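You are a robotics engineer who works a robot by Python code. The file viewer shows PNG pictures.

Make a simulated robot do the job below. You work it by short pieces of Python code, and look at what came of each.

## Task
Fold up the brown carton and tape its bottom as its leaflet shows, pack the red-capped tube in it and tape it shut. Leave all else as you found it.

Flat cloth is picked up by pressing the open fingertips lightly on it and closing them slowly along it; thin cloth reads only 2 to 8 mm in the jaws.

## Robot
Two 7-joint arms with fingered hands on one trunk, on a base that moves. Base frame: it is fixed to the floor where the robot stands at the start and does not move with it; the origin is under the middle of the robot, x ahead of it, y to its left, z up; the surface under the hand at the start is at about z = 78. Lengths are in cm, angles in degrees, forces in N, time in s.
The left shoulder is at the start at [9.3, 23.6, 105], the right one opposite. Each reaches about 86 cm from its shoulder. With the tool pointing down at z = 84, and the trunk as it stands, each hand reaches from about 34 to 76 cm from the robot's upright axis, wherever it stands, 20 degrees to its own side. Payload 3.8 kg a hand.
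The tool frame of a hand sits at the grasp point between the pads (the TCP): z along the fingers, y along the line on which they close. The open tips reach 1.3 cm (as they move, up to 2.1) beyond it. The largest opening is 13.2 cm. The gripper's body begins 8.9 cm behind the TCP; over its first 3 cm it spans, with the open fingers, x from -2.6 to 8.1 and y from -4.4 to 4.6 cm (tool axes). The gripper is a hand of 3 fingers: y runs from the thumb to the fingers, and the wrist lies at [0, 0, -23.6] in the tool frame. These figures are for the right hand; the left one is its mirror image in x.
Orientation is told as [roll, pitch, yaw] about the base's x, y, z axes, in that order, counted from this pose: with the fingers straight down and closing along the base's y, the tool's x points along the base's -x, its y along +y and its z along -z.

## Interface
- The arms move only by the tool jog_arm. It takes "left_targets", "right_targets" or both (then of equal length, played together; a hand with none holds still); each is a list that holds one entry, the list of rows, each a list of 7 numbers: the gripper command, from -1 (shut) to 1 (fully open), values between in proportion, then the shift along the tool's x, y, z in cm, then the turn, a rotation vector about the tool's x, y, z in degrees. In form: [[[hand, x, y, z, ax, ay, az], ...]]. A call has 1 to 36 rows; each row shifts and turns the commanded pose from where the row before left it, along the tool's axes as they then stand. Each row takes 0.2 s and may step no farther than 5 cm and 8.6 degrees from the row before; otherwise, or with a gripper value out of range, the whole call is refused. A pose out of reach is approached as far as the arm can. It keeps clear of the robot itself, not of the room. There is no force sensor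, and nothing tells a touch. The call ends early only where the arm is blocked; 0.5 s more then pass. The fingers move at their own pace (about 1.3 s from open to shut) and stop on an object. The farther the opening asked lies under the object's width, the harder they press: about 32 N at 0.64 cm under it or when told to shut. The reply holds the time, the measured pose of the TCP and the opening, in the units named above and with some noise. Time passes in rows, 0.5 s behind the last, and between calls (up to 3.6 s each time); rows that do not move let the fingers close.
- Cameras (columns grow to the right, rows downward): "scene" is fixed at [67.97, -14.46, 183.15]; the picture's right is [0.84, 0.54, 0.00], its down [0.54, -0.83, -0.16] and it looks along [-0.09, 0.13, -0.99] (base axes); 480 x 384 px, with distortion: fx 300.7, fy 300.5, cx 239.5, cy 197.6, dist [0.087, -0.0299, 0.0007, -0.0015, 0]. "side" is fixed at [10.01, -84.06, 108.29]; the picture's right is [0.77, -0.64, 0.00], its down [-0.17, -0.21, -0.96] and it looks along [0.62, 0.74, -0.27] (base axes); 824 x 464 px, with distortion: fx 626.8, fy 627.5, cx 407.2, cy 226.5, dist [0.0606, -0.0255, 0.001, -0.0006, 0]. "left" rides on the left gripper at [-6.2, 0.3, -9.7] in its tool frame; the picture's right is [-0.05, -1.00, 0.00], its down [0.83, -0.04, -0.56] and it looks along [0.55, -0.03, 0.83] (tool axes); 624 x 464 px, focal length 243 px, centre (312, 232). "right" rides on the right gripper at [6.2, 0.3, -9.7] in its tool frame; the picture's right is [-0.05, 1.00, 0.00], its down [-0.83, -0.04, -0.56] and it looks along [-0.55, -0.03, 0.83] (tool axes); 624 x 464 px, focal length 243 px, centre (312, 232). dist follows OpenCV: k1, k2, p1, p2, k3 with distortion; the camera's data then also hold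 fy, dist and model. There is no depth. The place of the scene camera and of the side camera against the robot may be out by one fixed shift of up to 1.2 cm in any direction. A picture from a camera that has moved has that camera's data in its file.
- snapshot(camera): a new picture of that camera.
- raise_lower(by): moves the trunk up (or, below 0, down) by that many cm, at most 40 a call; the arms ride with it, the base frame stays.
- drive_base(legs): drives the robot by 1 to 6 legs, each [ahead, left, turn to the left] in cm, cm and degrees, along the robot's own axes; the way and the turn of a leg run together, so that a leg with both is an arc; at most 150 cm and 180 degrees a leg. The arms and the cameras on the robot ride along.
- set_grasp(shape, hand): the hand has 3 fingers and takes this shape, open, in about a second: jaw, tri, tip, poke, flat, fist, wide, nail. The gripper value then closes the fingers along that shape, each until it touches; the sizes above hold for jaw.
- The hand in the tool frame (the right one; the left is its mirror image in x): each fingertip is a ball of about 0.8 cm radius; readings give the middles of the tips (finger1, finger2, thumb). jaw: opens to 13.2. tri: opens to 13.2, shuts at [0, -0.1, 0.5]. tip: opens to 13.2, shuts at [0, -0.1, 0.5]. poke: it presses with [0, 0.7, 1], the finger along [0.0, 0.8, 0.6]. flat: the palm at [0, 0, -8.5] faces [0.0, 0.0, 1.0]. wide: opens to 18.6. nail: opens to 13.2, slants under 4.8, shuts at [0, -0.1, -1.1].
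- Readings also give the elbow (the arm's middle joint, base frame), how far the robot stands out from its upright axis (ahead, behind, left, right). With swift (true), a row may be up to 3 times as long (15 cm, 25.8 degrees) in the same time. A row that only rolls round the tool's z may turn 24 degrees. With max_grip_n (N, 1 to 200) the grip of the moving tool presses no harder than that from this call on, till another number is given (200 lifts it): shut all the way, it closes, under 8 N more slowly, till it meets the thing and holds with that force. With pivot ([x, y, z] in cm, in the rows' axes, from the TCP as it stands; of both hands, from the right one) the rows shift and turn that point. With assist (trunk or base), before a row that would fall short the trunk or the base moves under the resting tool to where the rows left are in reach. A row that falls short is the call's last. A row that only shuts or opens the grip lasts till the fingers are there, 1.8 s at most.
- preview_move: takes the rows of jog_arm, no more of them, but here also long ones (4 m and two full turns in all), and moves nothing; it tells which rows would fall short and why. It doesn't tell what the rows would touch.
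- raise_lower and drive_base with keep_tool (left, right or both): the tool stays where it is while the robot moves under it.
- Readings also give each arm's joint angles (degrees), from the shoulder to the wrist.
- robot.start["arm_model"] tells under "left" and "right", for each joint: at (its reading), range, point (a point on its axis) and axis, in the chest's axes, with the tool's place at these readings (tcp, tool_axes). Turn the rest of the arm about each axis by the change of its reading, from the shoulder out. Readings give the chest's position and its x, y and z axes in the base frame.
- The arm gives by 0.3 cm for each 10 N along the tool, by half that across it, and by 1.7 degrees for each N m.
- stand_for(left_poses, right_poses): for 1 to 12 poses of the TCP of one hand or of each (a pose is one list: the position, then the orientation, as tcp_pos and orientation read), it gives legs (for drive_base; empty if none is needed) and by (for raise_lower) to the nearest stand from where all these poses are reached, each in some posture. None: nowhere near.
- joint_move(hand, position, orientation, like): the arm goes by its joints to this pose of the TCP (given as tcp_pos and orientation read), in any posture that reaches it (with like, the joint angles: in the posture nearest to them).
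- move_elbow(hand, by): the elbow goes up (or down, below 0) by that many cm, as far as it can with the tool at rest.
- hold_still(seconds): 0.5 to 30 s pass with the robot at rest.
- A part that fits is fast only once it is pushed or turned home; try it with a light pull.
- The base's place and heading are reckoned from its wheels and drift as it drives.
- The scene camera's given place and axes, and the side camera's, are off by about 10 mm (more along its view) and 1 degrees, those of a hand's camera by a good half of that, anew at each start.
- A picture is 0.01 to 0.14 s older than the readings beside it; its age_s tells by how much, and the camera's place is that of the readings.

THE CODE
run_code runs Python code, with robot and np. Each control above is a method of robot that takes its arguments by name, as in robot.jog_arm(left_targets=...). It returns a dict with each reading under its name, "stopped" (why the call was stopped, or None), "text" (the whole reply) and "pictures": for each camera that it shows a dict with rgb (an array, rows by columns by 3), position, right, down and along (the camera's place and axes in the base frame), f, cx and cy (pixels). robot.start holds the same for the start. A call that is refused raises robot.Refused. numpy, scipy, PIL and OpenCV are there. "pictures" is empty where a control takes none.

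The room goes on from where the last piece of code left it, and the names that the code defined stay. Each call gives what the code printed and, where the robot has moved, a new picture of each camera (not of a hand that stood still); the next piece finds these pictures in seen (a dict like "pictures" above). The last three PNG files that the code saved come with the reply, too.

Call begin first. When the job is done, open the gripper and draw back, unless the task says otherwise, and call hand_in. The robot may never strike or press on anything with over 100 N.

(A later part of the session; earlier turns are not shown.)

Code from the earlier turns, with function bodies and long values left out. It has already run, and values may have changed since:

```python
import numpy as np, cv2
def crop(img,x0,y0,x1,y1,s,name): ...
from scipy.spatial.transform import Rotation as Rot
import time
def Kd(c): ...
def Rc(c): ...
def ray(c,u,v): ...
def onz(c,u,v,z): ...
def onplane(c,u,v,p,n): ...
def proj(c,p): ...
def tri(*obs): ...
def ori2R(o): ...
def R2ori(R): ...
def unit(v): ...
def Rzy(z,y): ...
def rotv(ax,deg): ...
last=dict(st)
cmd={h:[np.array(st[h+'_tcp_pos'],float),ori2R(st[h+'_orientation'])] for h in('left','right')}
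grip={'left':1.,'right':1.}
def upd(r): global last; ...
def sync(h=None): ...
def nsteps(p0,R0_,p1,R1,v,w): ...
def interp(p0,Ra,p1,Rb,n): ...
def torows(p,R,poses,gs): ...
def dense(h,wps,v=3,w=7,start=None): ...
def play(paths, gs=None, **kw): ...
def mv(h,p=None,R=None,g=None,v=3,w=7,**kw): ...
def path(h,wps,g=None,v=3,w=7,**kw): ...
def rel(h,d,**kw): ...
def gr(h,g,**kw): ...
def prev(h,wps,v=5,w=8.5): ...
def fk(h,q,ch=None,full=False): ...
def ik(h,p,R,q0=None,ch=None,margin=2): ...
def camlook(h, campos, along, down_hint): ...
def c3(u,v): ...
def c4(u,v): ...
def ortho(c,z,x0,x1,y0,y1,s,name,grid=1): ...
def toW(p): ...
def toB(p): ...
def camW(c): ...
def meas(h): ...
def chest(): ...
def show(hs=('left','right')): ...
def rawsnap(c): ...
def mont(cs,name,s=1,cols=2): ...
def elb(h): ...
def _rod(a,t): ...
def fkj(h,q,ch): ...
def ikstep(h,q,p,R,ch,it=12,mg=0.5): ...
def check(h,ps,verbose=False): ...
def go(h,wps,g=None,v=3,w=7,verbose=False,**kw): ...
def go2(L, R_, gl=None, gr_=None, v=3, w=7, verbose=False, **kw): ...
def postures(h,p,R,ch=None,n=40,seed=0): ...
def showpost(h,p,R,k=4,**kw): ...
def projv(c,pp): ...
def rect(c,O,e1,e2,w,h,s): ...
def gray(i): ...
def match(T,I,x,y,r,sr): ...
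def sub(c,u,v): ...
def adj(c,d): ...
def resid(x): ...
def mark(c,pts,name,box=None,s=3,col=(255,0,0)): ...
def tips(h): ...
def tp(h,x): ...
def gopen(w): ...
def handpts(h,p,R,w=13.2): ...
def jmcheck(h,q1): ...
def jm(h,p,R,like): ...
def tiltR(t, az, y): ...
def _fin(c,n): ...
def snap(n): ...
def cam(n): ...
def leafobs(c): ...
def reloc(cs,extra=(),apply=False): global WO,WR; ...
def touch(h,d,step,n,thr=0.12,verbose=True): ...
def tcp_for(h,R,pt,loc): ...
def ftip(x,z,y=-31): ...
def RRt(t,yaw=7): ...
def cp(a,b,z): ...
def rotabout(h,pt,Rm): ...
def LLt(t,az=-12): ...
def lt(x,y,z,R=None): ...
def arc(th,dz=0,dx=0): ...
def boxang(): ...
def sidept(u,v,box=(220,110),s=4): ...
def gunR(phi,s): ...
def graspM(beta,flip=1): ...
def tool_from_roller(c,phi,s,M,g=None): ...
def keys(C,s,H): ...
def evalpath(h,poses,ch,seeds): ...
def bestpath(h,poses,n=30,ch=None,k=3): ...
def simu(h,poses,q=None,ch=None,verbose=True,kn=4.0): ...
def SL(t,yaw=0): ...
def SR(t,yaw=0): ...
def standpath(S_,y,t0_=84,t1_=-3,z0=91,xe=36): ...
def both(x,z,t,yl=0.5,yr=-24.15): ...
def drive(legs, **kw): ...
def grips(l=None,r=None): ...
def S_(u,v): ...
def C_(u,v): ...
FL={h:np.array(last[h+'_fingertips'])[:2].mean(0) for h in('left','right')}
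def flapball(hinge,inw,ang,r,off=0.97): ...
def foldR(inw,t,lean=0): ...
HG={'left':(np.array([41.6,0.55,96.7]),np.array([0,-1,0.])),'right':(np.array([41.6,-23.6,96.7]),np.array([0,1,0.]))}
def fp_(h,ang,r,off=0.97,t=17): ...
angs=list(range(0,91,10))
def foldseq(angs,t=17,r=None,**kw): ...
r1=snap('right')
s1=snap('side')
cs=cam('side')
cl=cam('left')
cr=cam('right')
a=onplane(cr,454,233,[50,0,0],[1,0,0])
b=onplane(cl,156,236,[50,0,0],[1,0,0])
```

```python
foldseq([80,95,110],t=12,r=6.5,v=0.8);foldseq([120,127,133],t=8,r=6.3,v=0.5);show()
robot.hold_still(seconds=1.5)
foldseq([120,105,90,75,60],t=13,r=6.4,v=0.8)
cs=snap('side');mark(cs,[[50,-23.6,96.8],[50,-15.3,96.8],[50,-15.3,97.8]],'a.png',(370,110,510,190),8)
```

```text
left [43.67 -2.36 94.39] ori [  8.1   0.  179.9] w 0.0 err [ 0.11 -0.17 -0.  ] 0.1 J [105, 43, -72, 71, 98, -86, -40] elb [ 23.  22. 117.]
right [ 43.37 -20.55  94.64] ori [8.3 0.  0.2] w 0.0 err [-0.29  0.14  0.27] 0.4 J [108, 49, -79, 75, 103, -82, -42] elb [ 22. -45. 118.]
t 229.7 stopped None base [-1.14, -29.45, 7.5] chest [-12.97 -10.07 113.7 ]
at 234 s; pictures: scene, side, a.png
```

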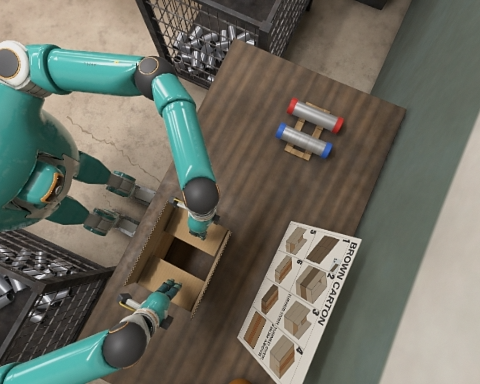

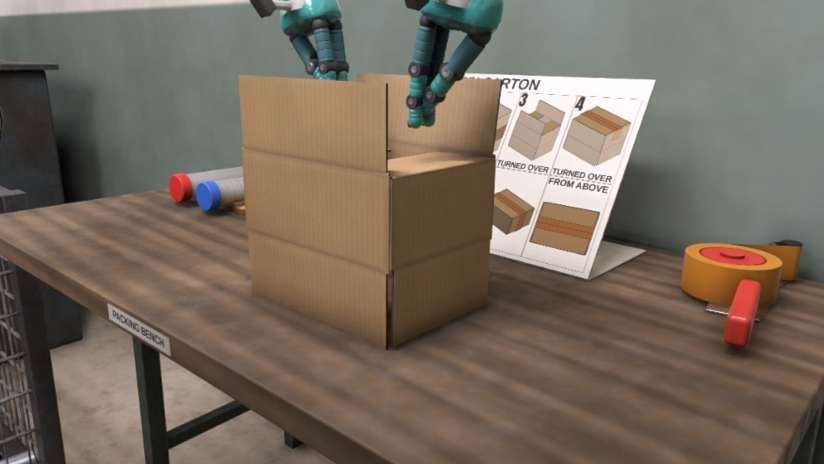

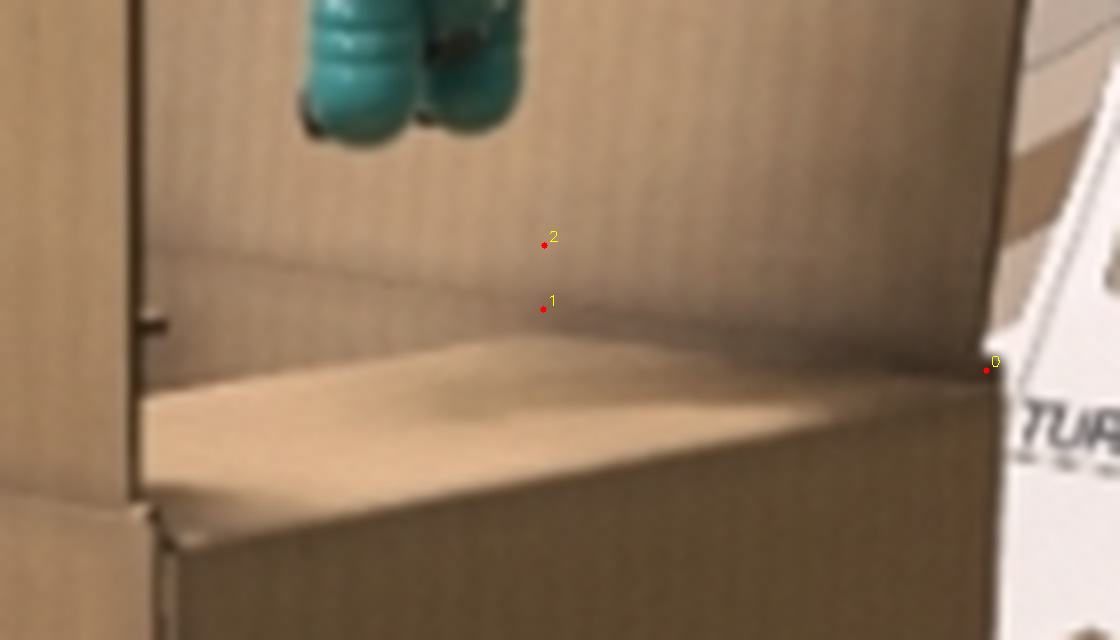

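```python
ch=chest();ch=(ch[0],Rot.from_matrix(ch[1]).as_matrix());RX,RY=-15,-10
def keys1(C,s,H):
    s=unit(s);z=np.array([0,0,1.]);C=np.array([C[0],C[1],78+H])
    return [(C-16*s-6*z,275),(C-13.4*s-6*z,275),(C-13.4*s+1.2*z,275),(C-3*s+1.2*z,262)]
def keys2(C,s,H):
    s=unit(s);z=np.array([0,0,1.]);C=np.array([C[0],C[1],78+H])
    return [(C-3*s+1.2*z,262),(C+5*s+1.2*z,238),(C+13.4*s+1.2*z,215),(C+13.4*s-7*z,215),(C+15*s-8*z,255)]
seeds=[[90,60,-70,100,30,-60,60],[90,60,-70,100,100,-60,30],[90,60,-70,100,-80,40,-60],[110,60,-100,100,130,-40,0]]
t0=time.time()
for beta in (0,25):
  for psi in (180,160):
    s=[np.cos(np.radians(psi)),np.sin(np.radians(psi)),0]
    for nm,kf,dxs in (('ph1',keys1,(36,42,48)),('ph2',keys2,(54,60,66))):
      row=[]
      for dy in (-4,6):
        for dx in dxs:
          b=evalpath('right',[tool_from_roller(c,f,s,graspM(beta)) for c,f in kf((RX+dx,RY+dy),s,19.3)],ch,seeds)
          row.append((round(b[0]),dx,dy,None if b[1] is None else b[1].round(0)[4:],None if b[1] is None else b[2]['q'].round(0)[4:]))
      row.sort(key=lambda x:-x[0]);print(beta,psi,nm,row[:3])
print(time.time()-t0)
```

```text
0 180 ph1 [(23, 42, 6, array([141., -58.,  21.]), array([131., -30.,  38.])), (23, 48, 6, array([142., -76.,   7.]), array([134., -40.,  32.])), (18, 36, 6, array([138., -47.,  28.]), array([127., -20.,  47.]))]
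0 180 ph2 [(5, 60, -4, array([149., -67.,  11.]), array([147., -39.,   6.])), (5, 60, 6, array([141., -59.,  14.]), array([132., -26.,  19.])), (-99, 54, -4, None, None)]
0 160 ph1 [(22, 48, 6, array([143., -35.,  24.]), array([131.,   4.,  48.])), (21, 48, -4, array([144., -48.,  22.]), array([134., -18.,  39.])), (13, 42, -4, array([ -45.,   43., -147.]), array([ -58.,   12., -125.]))]
0 160 ph2 [(12, 66, 6, array([133., -34.,  24.]), array([121.,  27.,  48.])), (5, 66, -4, array([ -52.,   48., -155.]), array([ -99.,   -5., -103.])), (2, 60, 6, array([128., -23.,  36.]), array([131.,  40.,  40.]))]
25 180 ph1 [(33, 42, 6, array([125., -69.,  37.]), array([114., -47.,  67.])), (30, 42, -4, array([133., -74.,  31.]), array([131., -52.,  50.])), (21, 36, 6, array([123., -60.,  48.]), array([109., -43.,  79.]))]
25 180 ph2 [(1, 66, -4, array([134., -88.,   7.]), array([107., -62.,  46.])), (-99, 54, -4, None, None), (-99, 60, -4, None, None)]
25 160 ph1 [(30, 48, 6, array([114., -55.,  54.]), array([ 89., -42.,  97.])), (28, 48, -4, array([126., -61.,  43.]), array([110., -41.,  76.])), (18, 42, 6, array([110., -49.,  66.]), array([ 81., -44., 111.]))]
25 160 ph2 [(7, 66, 6, array([104., -54.,  54.]), array([ 55., -39., 116.])), (0, 60, 6, array([ 98., -51.,  69.]), array([ 49., -63., 110.])), (-99, 54, -4, None, None)]
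9.801405906677246
at 234 s; pictures: none, as the robot has not moved
```

```python
go2([(cmd['left'][0]+[0,0,9],None),([40,2,112],ori2R([0,0,180]))],[(cmd['right'][0]+[0,0,9],None),([38,-36,112],SR(10))],v=2.5)
upd(robot.set_grasp(shape='jaw',hand='left'));grip['left']=1.;gr('left',gopen(5))
RP=Rzy([0,0,-1],[1,0,0])
C0=np.array([41.55,-11.5,0]);C1=np.array([43,-4,0]);pp=np.array([32.95,-11.5,102.3])
def turnpath(C0,C1,pp,RP,deg,n=9,dz=0.5):
    return [(C0+(C1-C0)*k/n+rotv([0,0,1],deg*k/n)@(pp-C0)+[0,0,dz],rotv([0,0,1],deg*k/n)@RP) for k in range(n+1)]
simu('left',dense('left',[(pp+[0,0,8],RP),(pp,RP)]+turnpath(C0,C1,pp,RP,-90)))
go('left',[(pp+[0,0,8],RP)]);show()
```

```text
sim left maxerr 0.02 min elbow z 124 min wrist z 126 end elbow [ 21.  24. 124.] qend [118.  51. -82.  72. 105. -93. -43.] margins [ 36.  61.  59.  54.  45.  10. 100.]
left [ 33.02 -11.56 110.06] ori [ -0.2   0.3 -90. ] w 4.97 err [ 0.07 -0.06 -0.24] 0.4 J [133, 37, -81, 78, 116, -96, 70] elb [ 21.  15. 130.]
right [ 37.9  -35.82 112.12] ori [  0.5 -10.   -0.2] w 0.0 err [-0.1   0.18  0.12] 0.5 J [124, 77, -78, 94, 106, -96, -44] elb [ 13. -55. 127.]
t 243.4 stopped None base [-1.14, -29.45, 7.5] chest [-12.73 -10.02 113.25]
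at 243 s; pictures: scene, right, left, side
```

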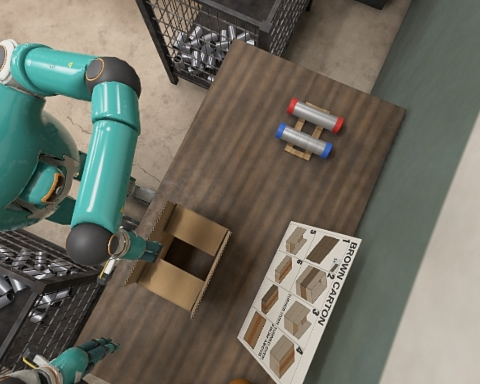

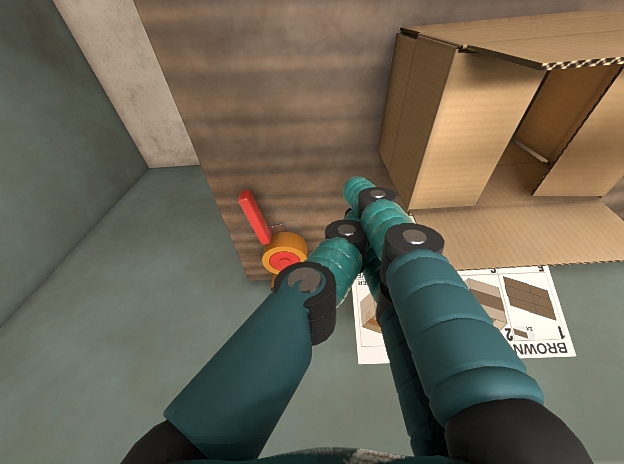

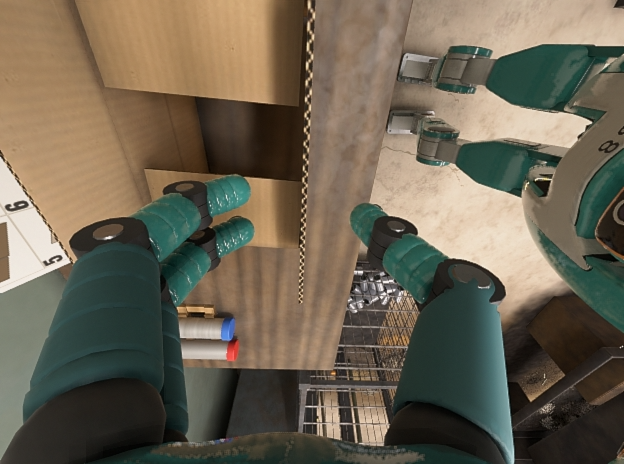

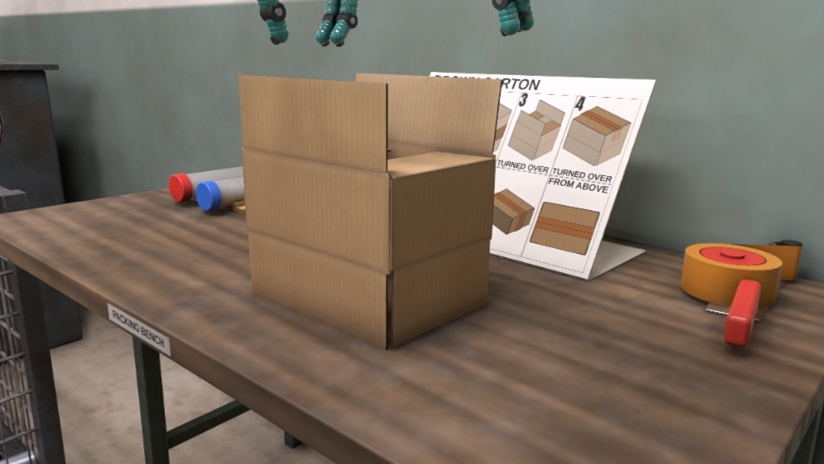

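```python
go('left',[(pp,RP)],v=1.5);gr('left',-1)
go('left',turnpath(C0,C1,pp,RP,-90,dz=0.6),v=1.2,w=3.5)
rel('left',[0,0,-0.6],v=0.3);gr('left',gopen(5))
go('left',[(cmd['left'][0]+[0,0,8],None),([40,14,112],SL(10))],v=2)
cs=snap('side');sc=snap('scene');show()
mark(cs,[],'a.png',(180,50,480,360),4);mark(sc,[],'b.png',(120,160,280,310),7)
```

```text
left [ 40.31  13.96 111.89] ori [  0.    9.9 179.8] w 5.06 err [ 0.31 -0.04 -0.11] 0.2 J [121, 70, -74, 88, 102, -98, -44] elb [ 15.  33. 126.]
right [ 37.93 -35.84 112.09] ori [  0.5 -10.   -0.2] w 0.0 err [-0.07  0.16  0.09] 0.5 J [124, 77, -77, 94, 105, -97, -44] elb [ 12. -55. 127.]
t 258.6 stopped None base [-1.14, -29.45, 7.5] chest [-12.69 -10.02 113.26]
at 259 s; pictures: scene, left, side, a.png, b.png
```

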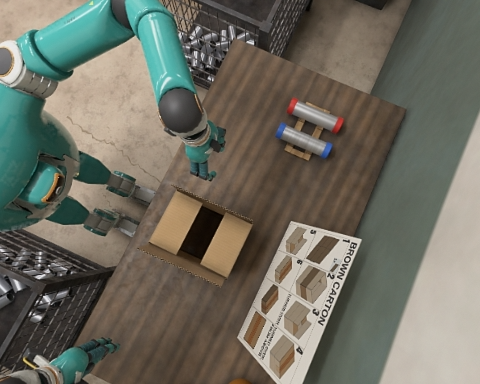

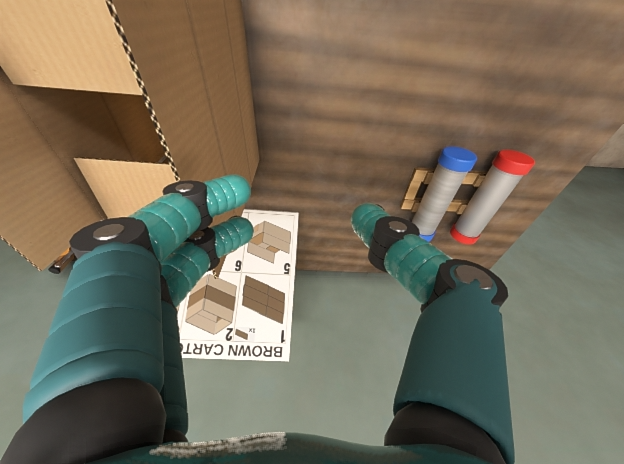

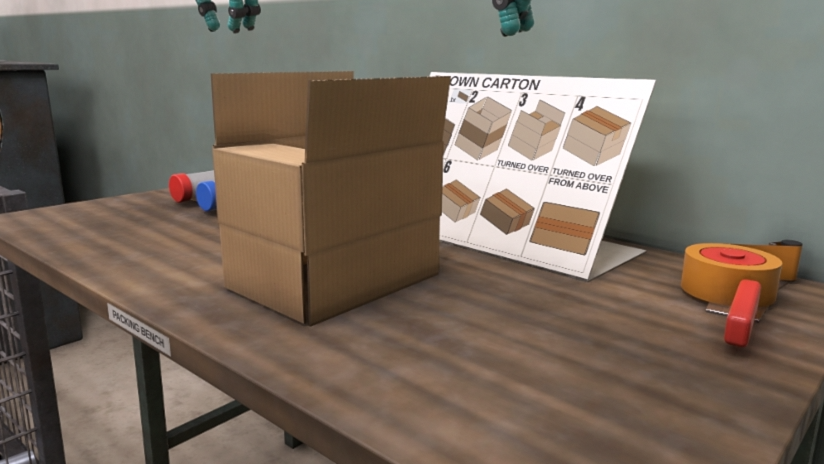

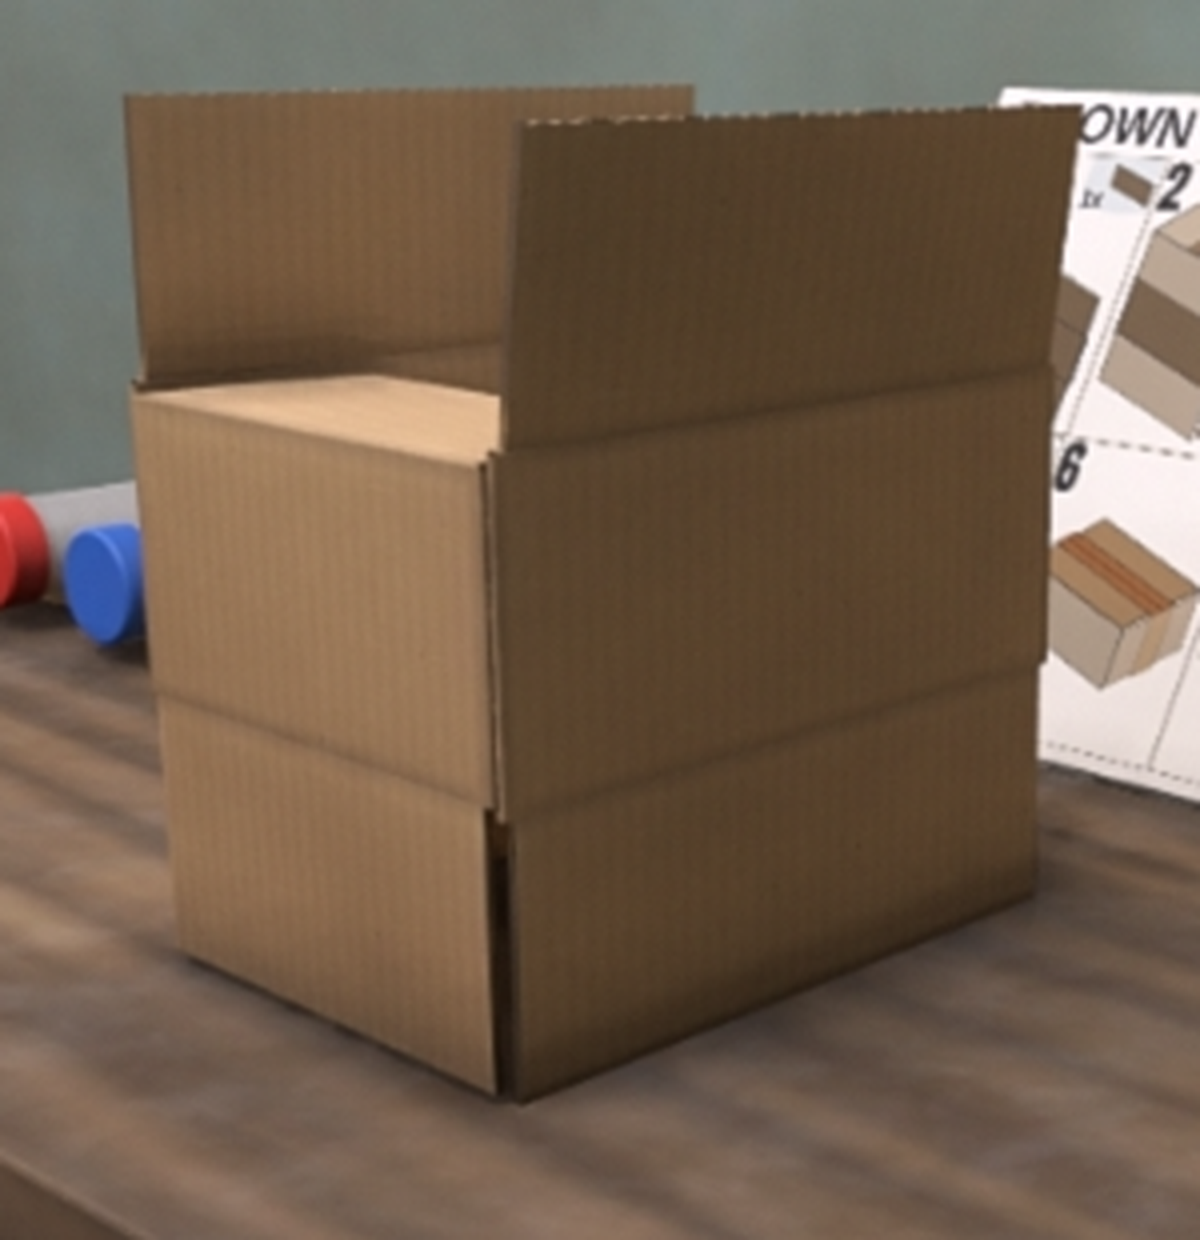

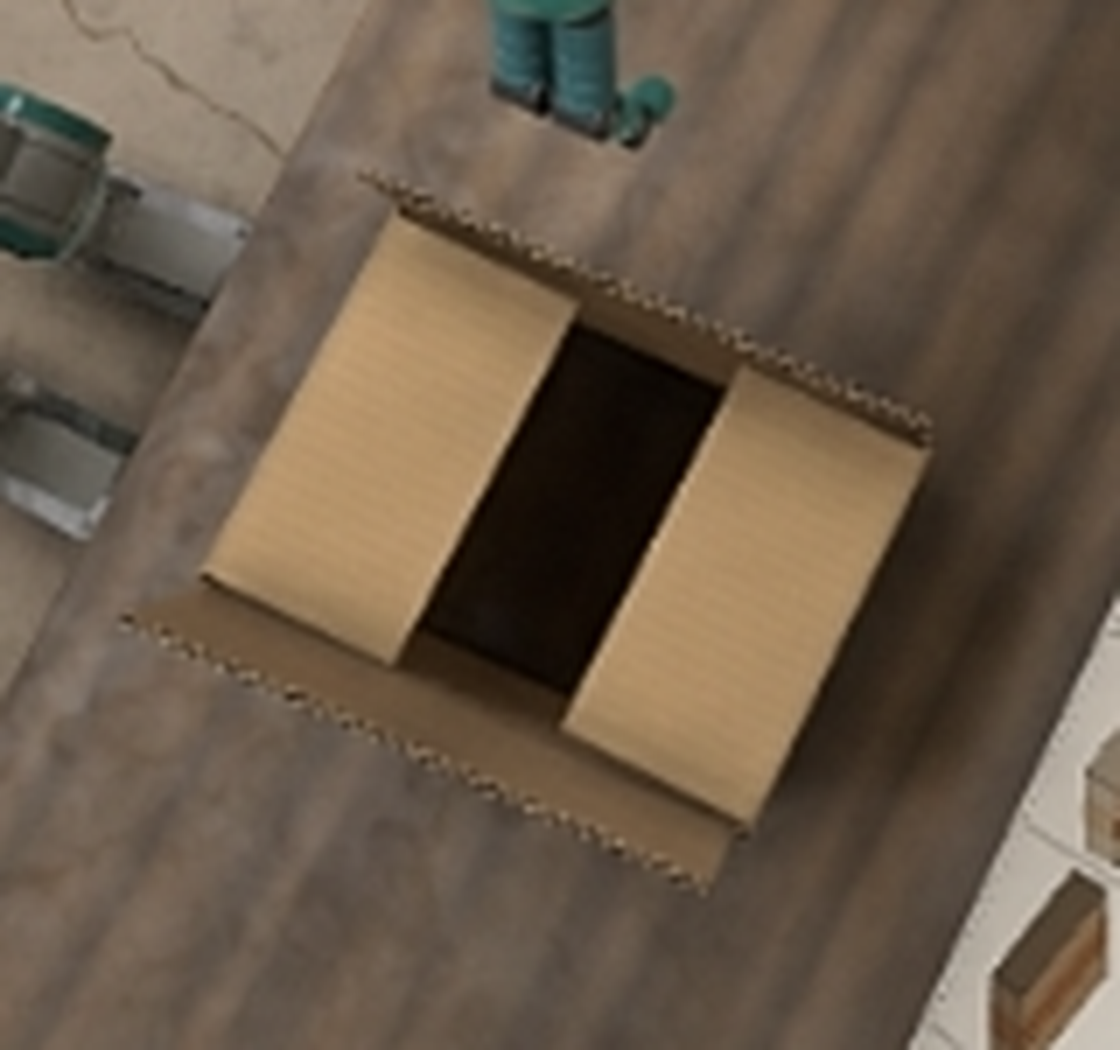

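```python
def S_(u,v): return (cs,180+u/4-.5,50+v/4-.5)
def C_(u,v): return (sc,120+u/7-.5,160+v/7-.5)
for n,a,b in (('L long near',(127,96),(365,175)),('L long far',(693,86),(930,425)),('R long near',(522,122),(124,620)),('R long far',(1080,106),(708,890)),('near short L',(138,396),(397,213)),('near short R',(481,465),(205,572)),('R wall far',(1053,367),(748,835))):
    print(n,tri(S_(*a),C_(*b)))
for n,b in (('NL',(397,213)),('NR',(205,572)),('FL',(930,452)),('FR',(752,825))): print(n,onz(*C_(*b),96.75))
```

```text
L long near (array([ 31.92,   5.14, 105.46]), [0.13, 0.13])
L long far (array([ 55.26,   5.36, 105.42]), [0.01, 0.01])
R long near (array([ 31.63, -13.24, 105.51]), [0.03, 0.03])
R long far (array([ 54.91, -13.04, 105.33]), [0.03, 0.03])
near short L (array([31.24,  4.88, 96.55]), [0.07, 0.07])
near short R (array([ 31.  , -11.69,  96.59]), [0.1, 0.1])
R wall far (array([ 55.38, -11.82,  96.77]), [0.02, 0.02])
NL [31.35  4.83 96.75]
NR [ 30.97 -11.61  96.75]
FL [55.68  5.04 96.75]
FR [ 55.35 -11.4   96.75]
at 259 s; pictures: none, as the robot has not moved
```

```python
upd(robot.set_grasp(shape='flat',hand='left'));grip['left']=1.;FL['left']=np.array([0,2.35,1.6]);FL['right']=np.array([0,2.25,1.6])
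HG={'left':(np.array([43.3,5.1,97.1]),np.array([0,-1,0.])),'right':(np.array([43.3,-11.8,97.1]),np.array([0,1,0.]))}
go2([fp_('left',-8,11,3.5,25),fp_('left',-8,7.2,1.8,25)],[fp_('right',-8,11,3.5,25),fp_('right',-8,7.2,1.8,25)],v=2,verbose=True)
foldseq([-8,0,10,20,30,40,50],t=26,v=0.7);s1=snap('side')
foldseq([60,70,80,86,90],t=26,v=0.6);show()
mont([s1],'a.png',1,1)
```

```text
sim left maxerr 0.00 min elbow z 121 min wrist z 126 end elbow [ 17.  33. 121.] qend [107.  67. -70.  73. 119. -86. -58.] margins [ 49.  76.  74.  58.  43.  18. 112.]
sim right maxerr 0.00 min elbow z 122 min wrist z 126 end elbow [ 21. -46. 122.] qend [113.  55. -74.  75. 118. -79. -44.] margins [ 47.  72.  70.  52.  44.  20. 126.]
left [43.29  1.46 98.6 ] ori [  26.3    0.  -180. ] w 0.0 err [-0.01 -0.    0.12] 0.3 J [102, 57, -70, 77, 114, -76, -50] elb [ 19.  30. 118.]
right [43.25 -7.98 98.95] ori [26.5 -0.3 -0.1] w 0.0 err [-0.05  0.09  0.43] 0.6 J [108, 42, -73, 72, 111, -72, -39] elb [ 23. -41. 118.]
t 268.1 stopped None base [-1.14, -29.45, 7.5] chest [-12.95 -10.01 113.84]
at 268 s; pictures: scene, right, left, side, a.png
```

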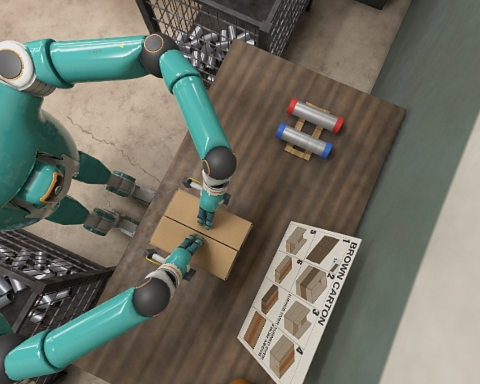

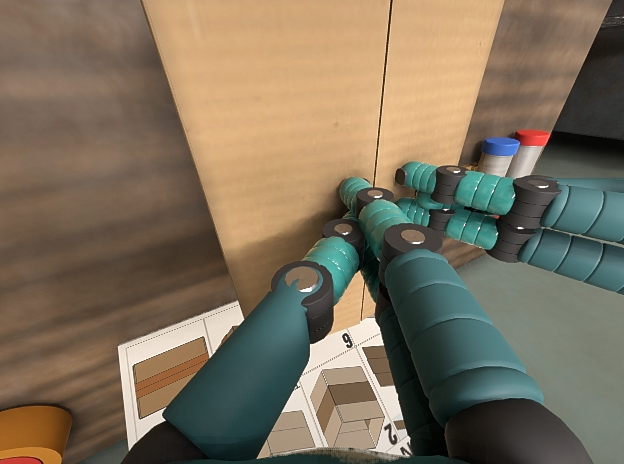

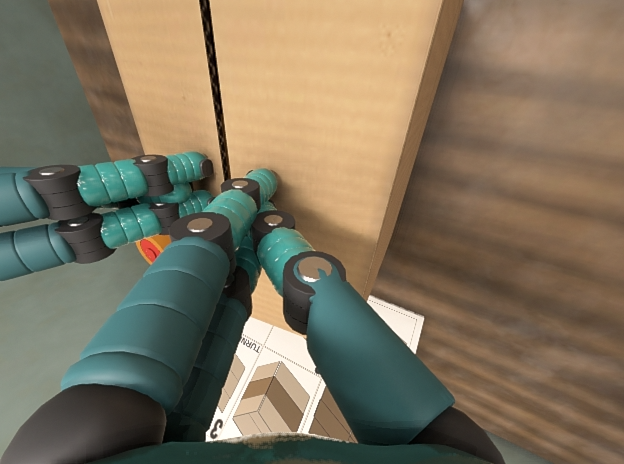

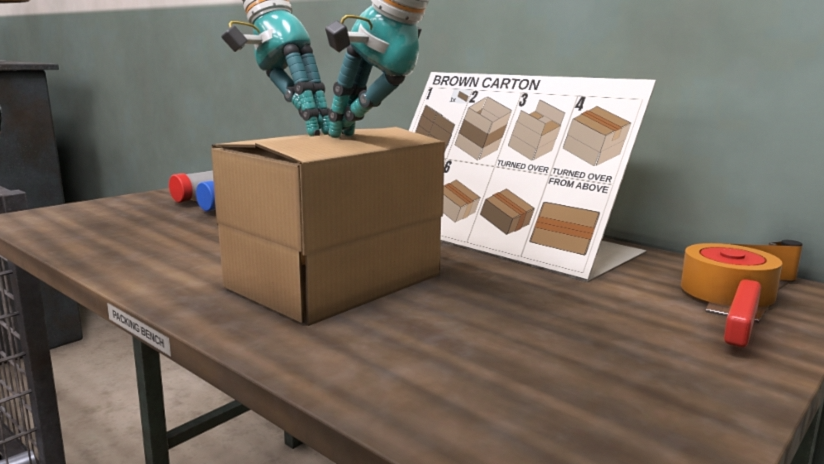

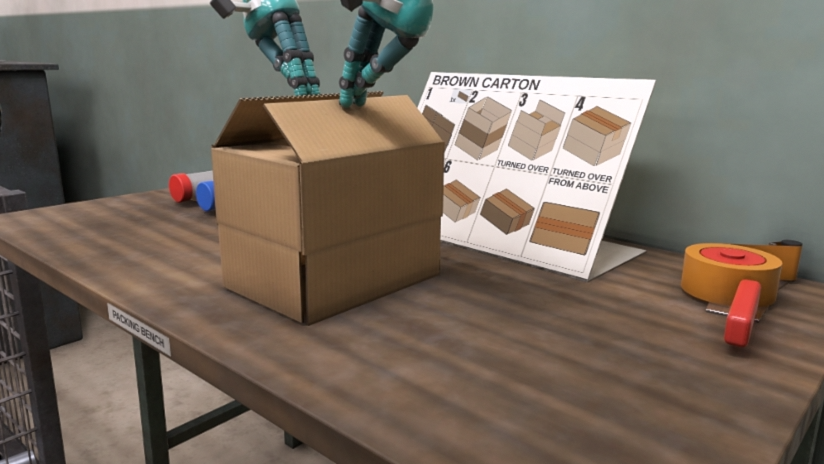

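```python
ims=[]
for a in (93,96,99):
    foldseq([a],t=26,v=0.2)
    print(a,[ (meas(h)[0]-cmd[h][0],tips(h)[:2].mean(0),np.array(last[h+'_fingertips'])[:2].mean(0)) for h in('left','right')])
    ims.append(mark(snap('side'),[],None,(200,100,460,200),3))
    if max((meas(h)[0]-cmd[h][0])[2] for h in('left','right'))>0.7: break
mont(ims,'a.png',1,2)
```

```text
93 [(array([0.03, 0.11, 0.09]), array([43.35, -1.2 , 97.79]), array([0.02, 2.28, 1.61])), (array([-0.11,  0.1 ,  0.41]), array([43.17, -5.4 , 98.02]), array([0.03, 2.04, 1.65]))]
96 [(array([ 0.06, -0.07,  0.22]), array([43.38, -1.38, 97.58]), array([0.02, 2.28, 1.61])), (array([0.01, 0.09, 0.42]), array([43.3 , -5.41, 97.7 ]), array([0.03, 2.04, 1.65]))]
99 [(array([0.02, 0.06, 0.32]), array([43.34, -1.23, 97.36]), array([0.02, 2.28, 1.61])), (array([-0.17,  0.19,  0.45]), array([43.12, -5.33, 97.39]), array([0.03, 2.04, 1.65]))]
at 271 s; pictures: scene, right, left, side, a.png
```

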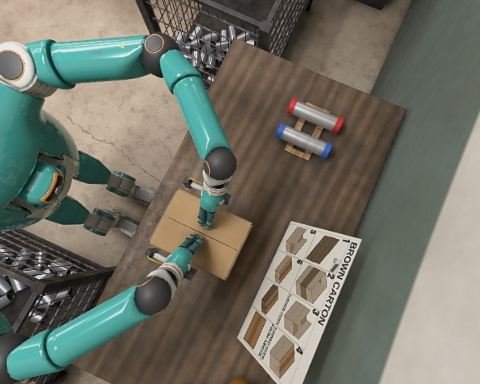

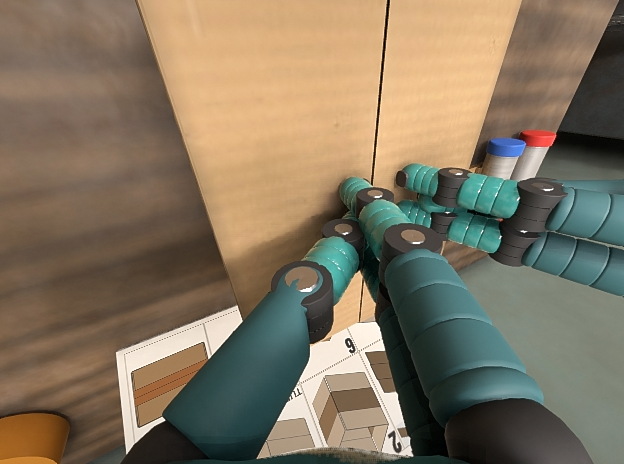

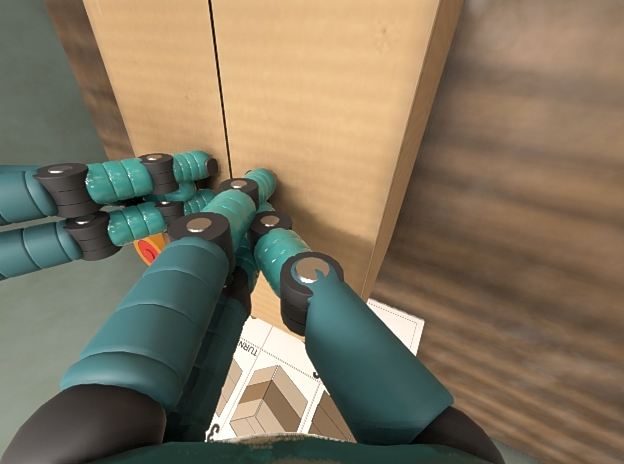

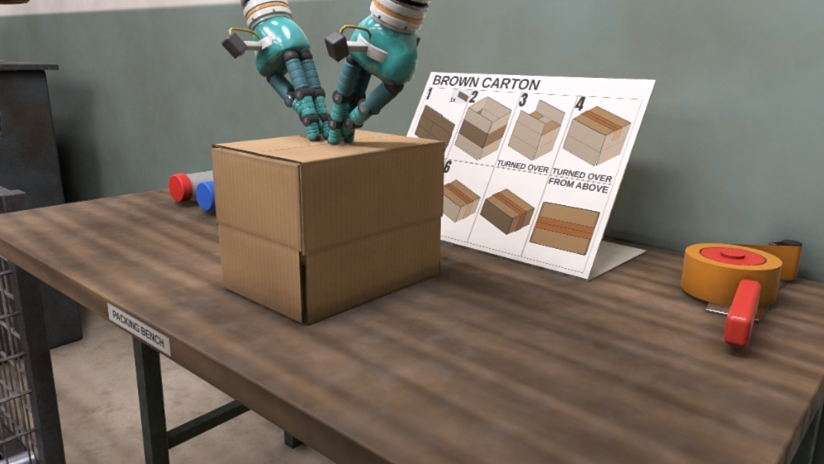

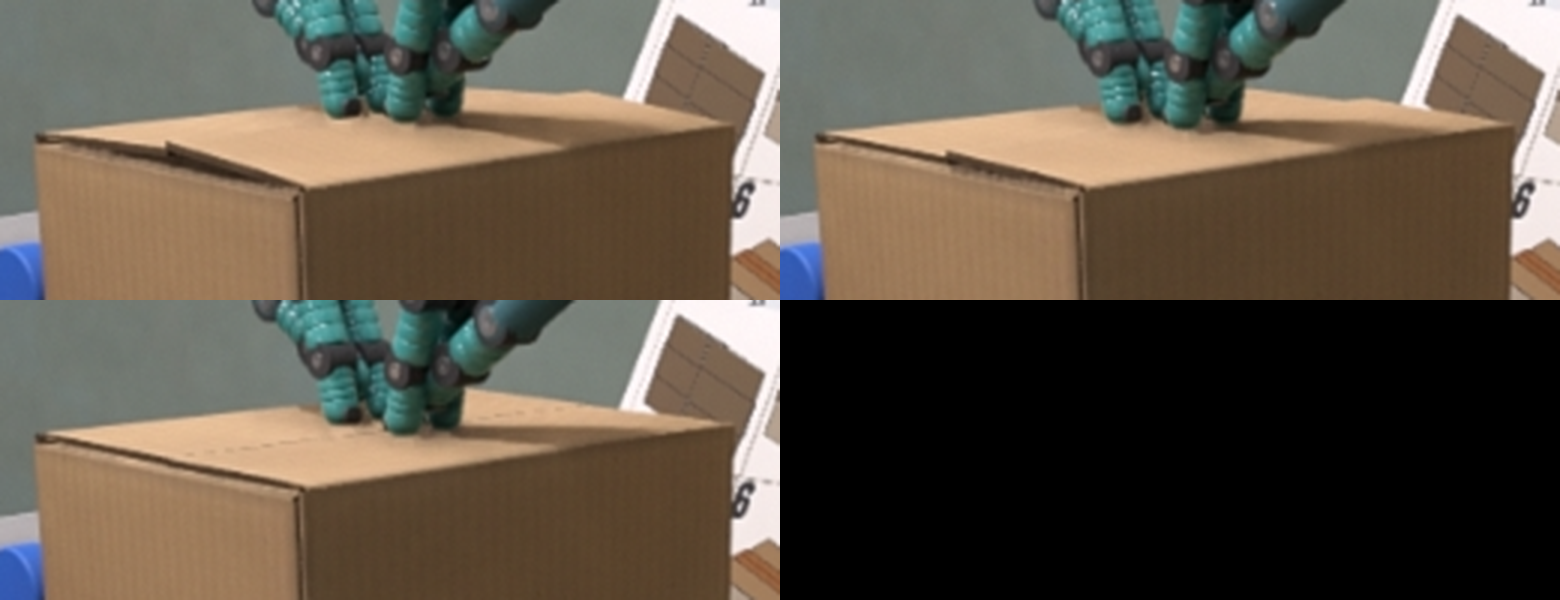

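```python
robot.hold_still(seconds=3)
foldseq([90,80,70,60,50,40],t=26,r=6.5,v=0.7)
go2([(cmd['left'][0]+[0,4,6],None),([38,14,112],SL(15))],[(cmd['right'][0]+[0,-4,6],None),([38,-30,112],SR(10))],v=2)
cs=snap('side');sc=snap('scene');show()
mark(cs,[],'a.png',(180,50,480,360),4);mark(sc,[],'b.png',(120,160,280,310),7)
```

```text
left [ 38.1   14.05 111.91] ori [  -0.3   15.1 -180. ] w 0.0 err [ 0.1   0.05 -0.09] 0.3 J [119, 75, -72, 99, 100, -94, -39] elb [ 12.  35. 127.]
right [ 37.89 -29.87 112.02] ori [  0.3 -10.2   0.2] w 0.0 err [-0.11  0.13  0.02] 0.4 J [124, 70, -78, 94, 105, -95, -37] elb [ 15. -52. 128.]
t 279.4 stopped None base [-1.14, -29.45, 7.5] chest [-13.    -9.96 113.77]
at 279 s; pictures: scene, right, left, side, a.png, b.png
```

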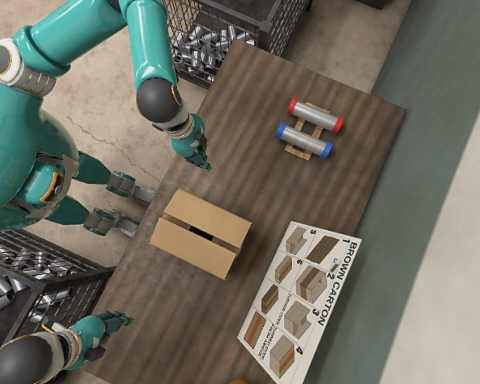

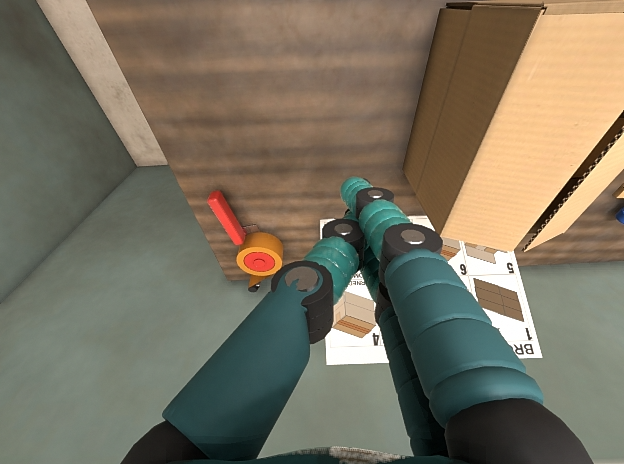

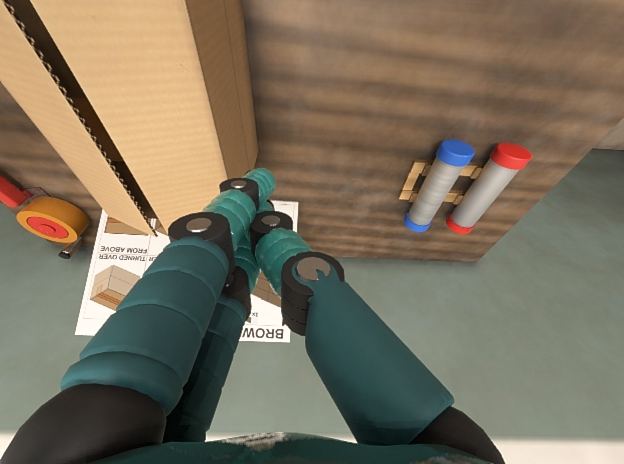

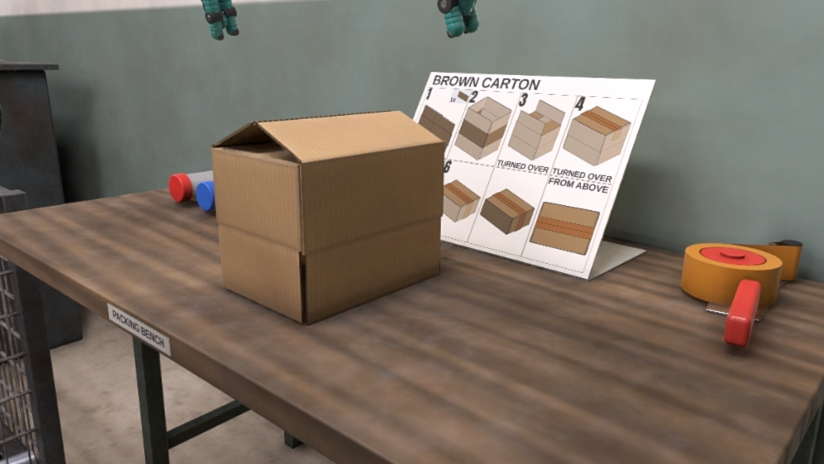

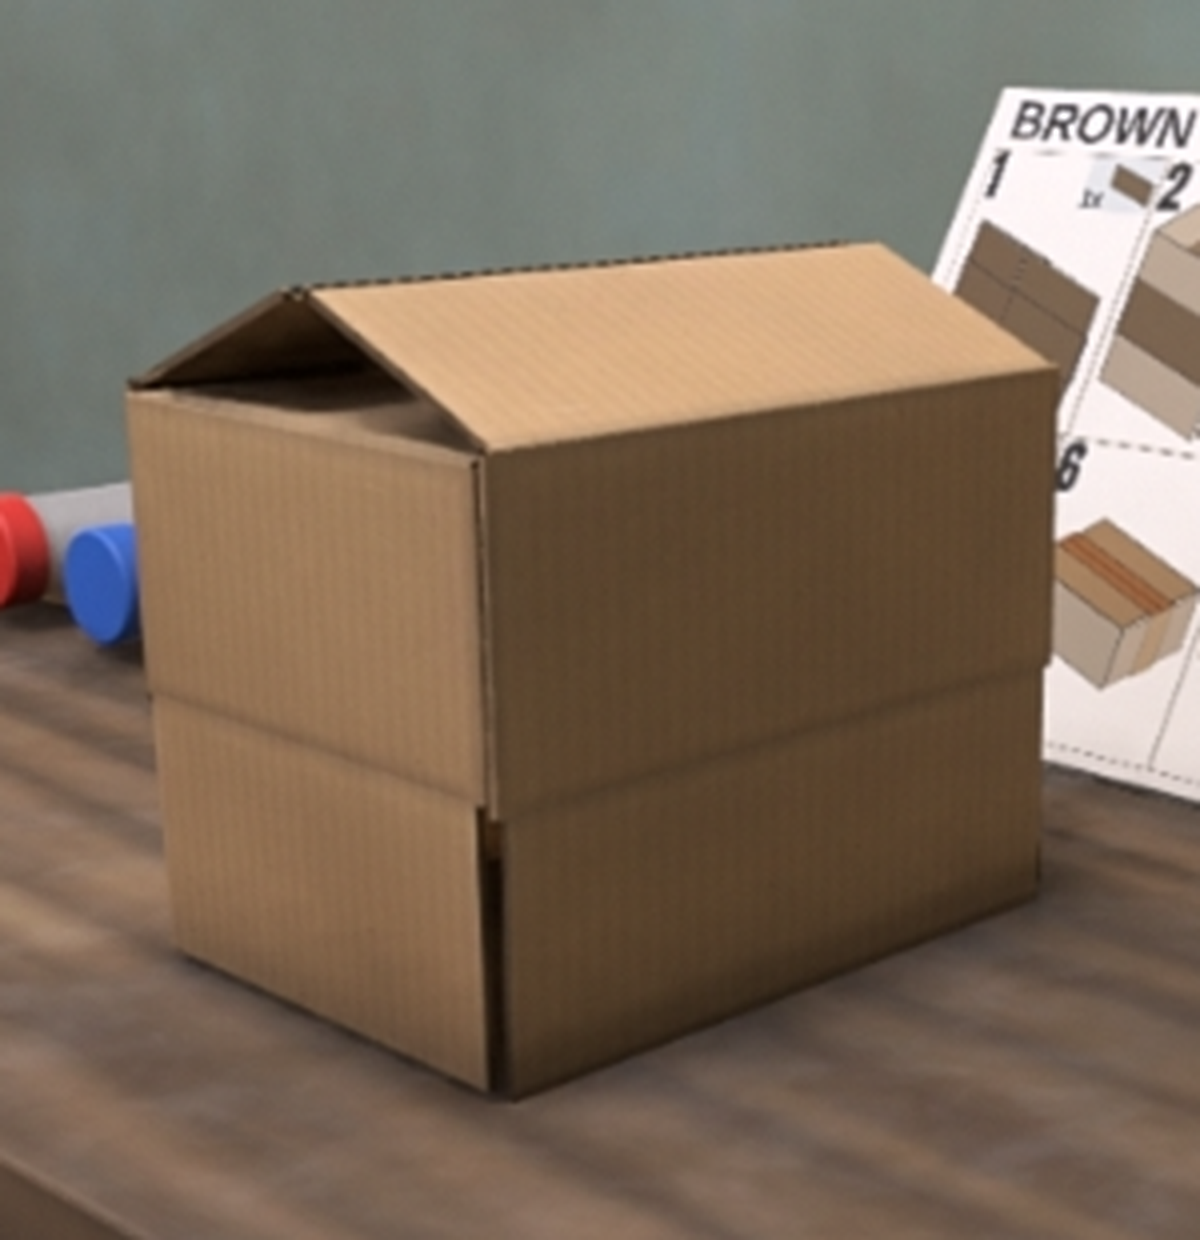

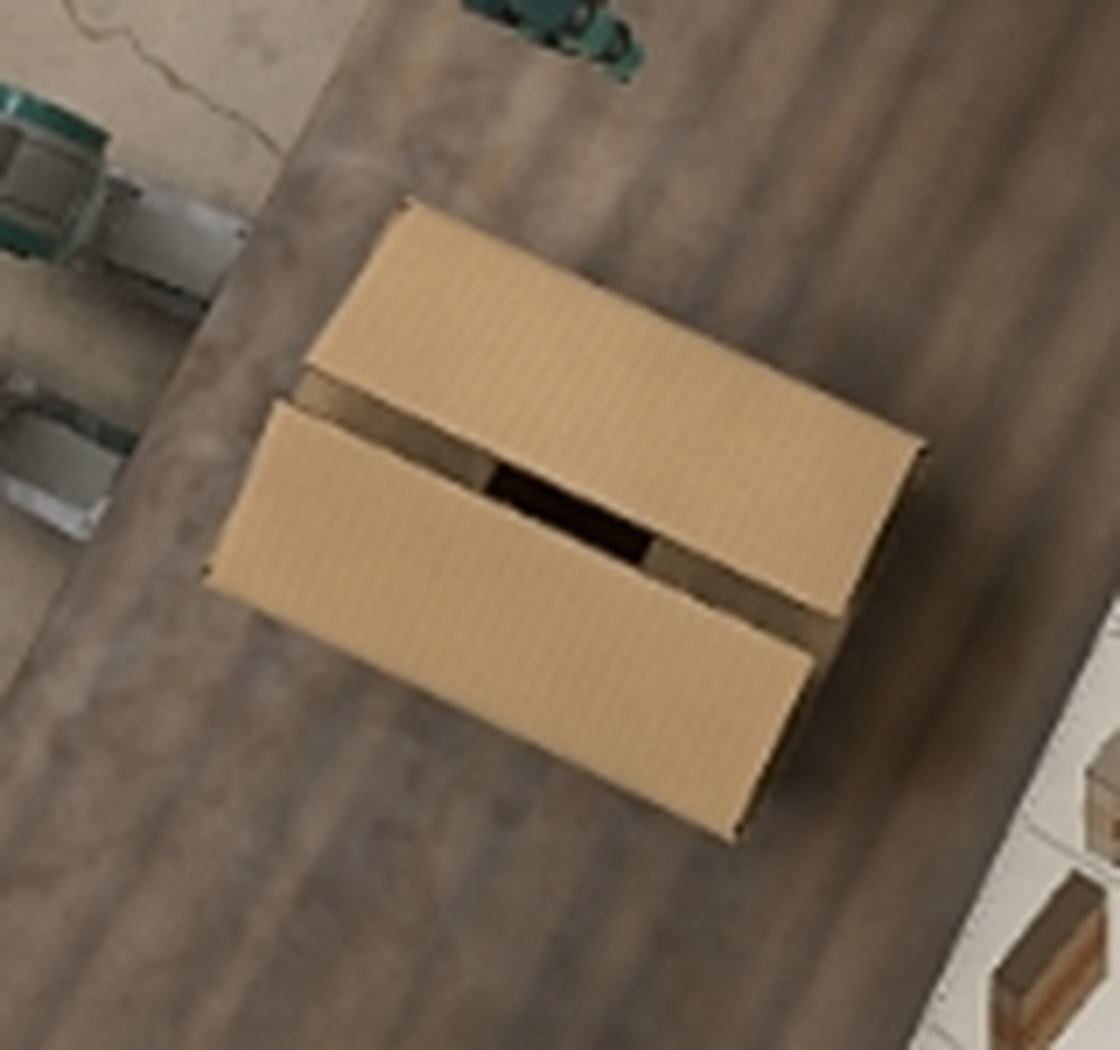

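```python
for h in('left','right'): upd(robot.set_grasp(shape='jaw',hand=h));grip[h]=1.
drive([[17,0,0.4]])
go('right',[([62,-44,104],SR(12)),([68,-46,97],SR(15))],v=3,verbose=True)
g1=snap('right');cl=snap('left');reloc([g1,cl],apply=True);g1=snap('right');show()
ortho(g1,82.4,52,92,-58,-36,34,'a.png',2)
```

```text
sim right maxerr 0.00 min elbow z 120 min wrist z 120 end elbow [ 33. -54. 120.] qend [104.  71. -83.  69.  96. -74. -68.] margins [ 48.  69.  64.  50.  60.  21. 104.]
reloc n 50 dx,dy,dyaw,dz [-0.06 -0.1  -0.12  0.15] res 0.42
left [ 55.    14.86 111.89] ori [  -0.1   15.  -179.4] w 13.13 err [ 0.08 -0.1   0.18] 0.0 J [120, 75, -72, 99, 100, -94, -39] elb [ 29.  36. 127.]
right [ 68.32 -45.79  96.93] ori [ -0.1 -15.1   0.1] w 13.19 err [ 0.18 -0.02 -0.07] 0.1 J [105, 70, -83, 68, 96, -74, -68] elb [ 34. -54. 120.]
t 285.9 stopped None base [15.76, -27.17, 8.4] chest [  4.18  -9.64 113.76]
at 286 s; pictures: scene, right, left, side, a.png
```

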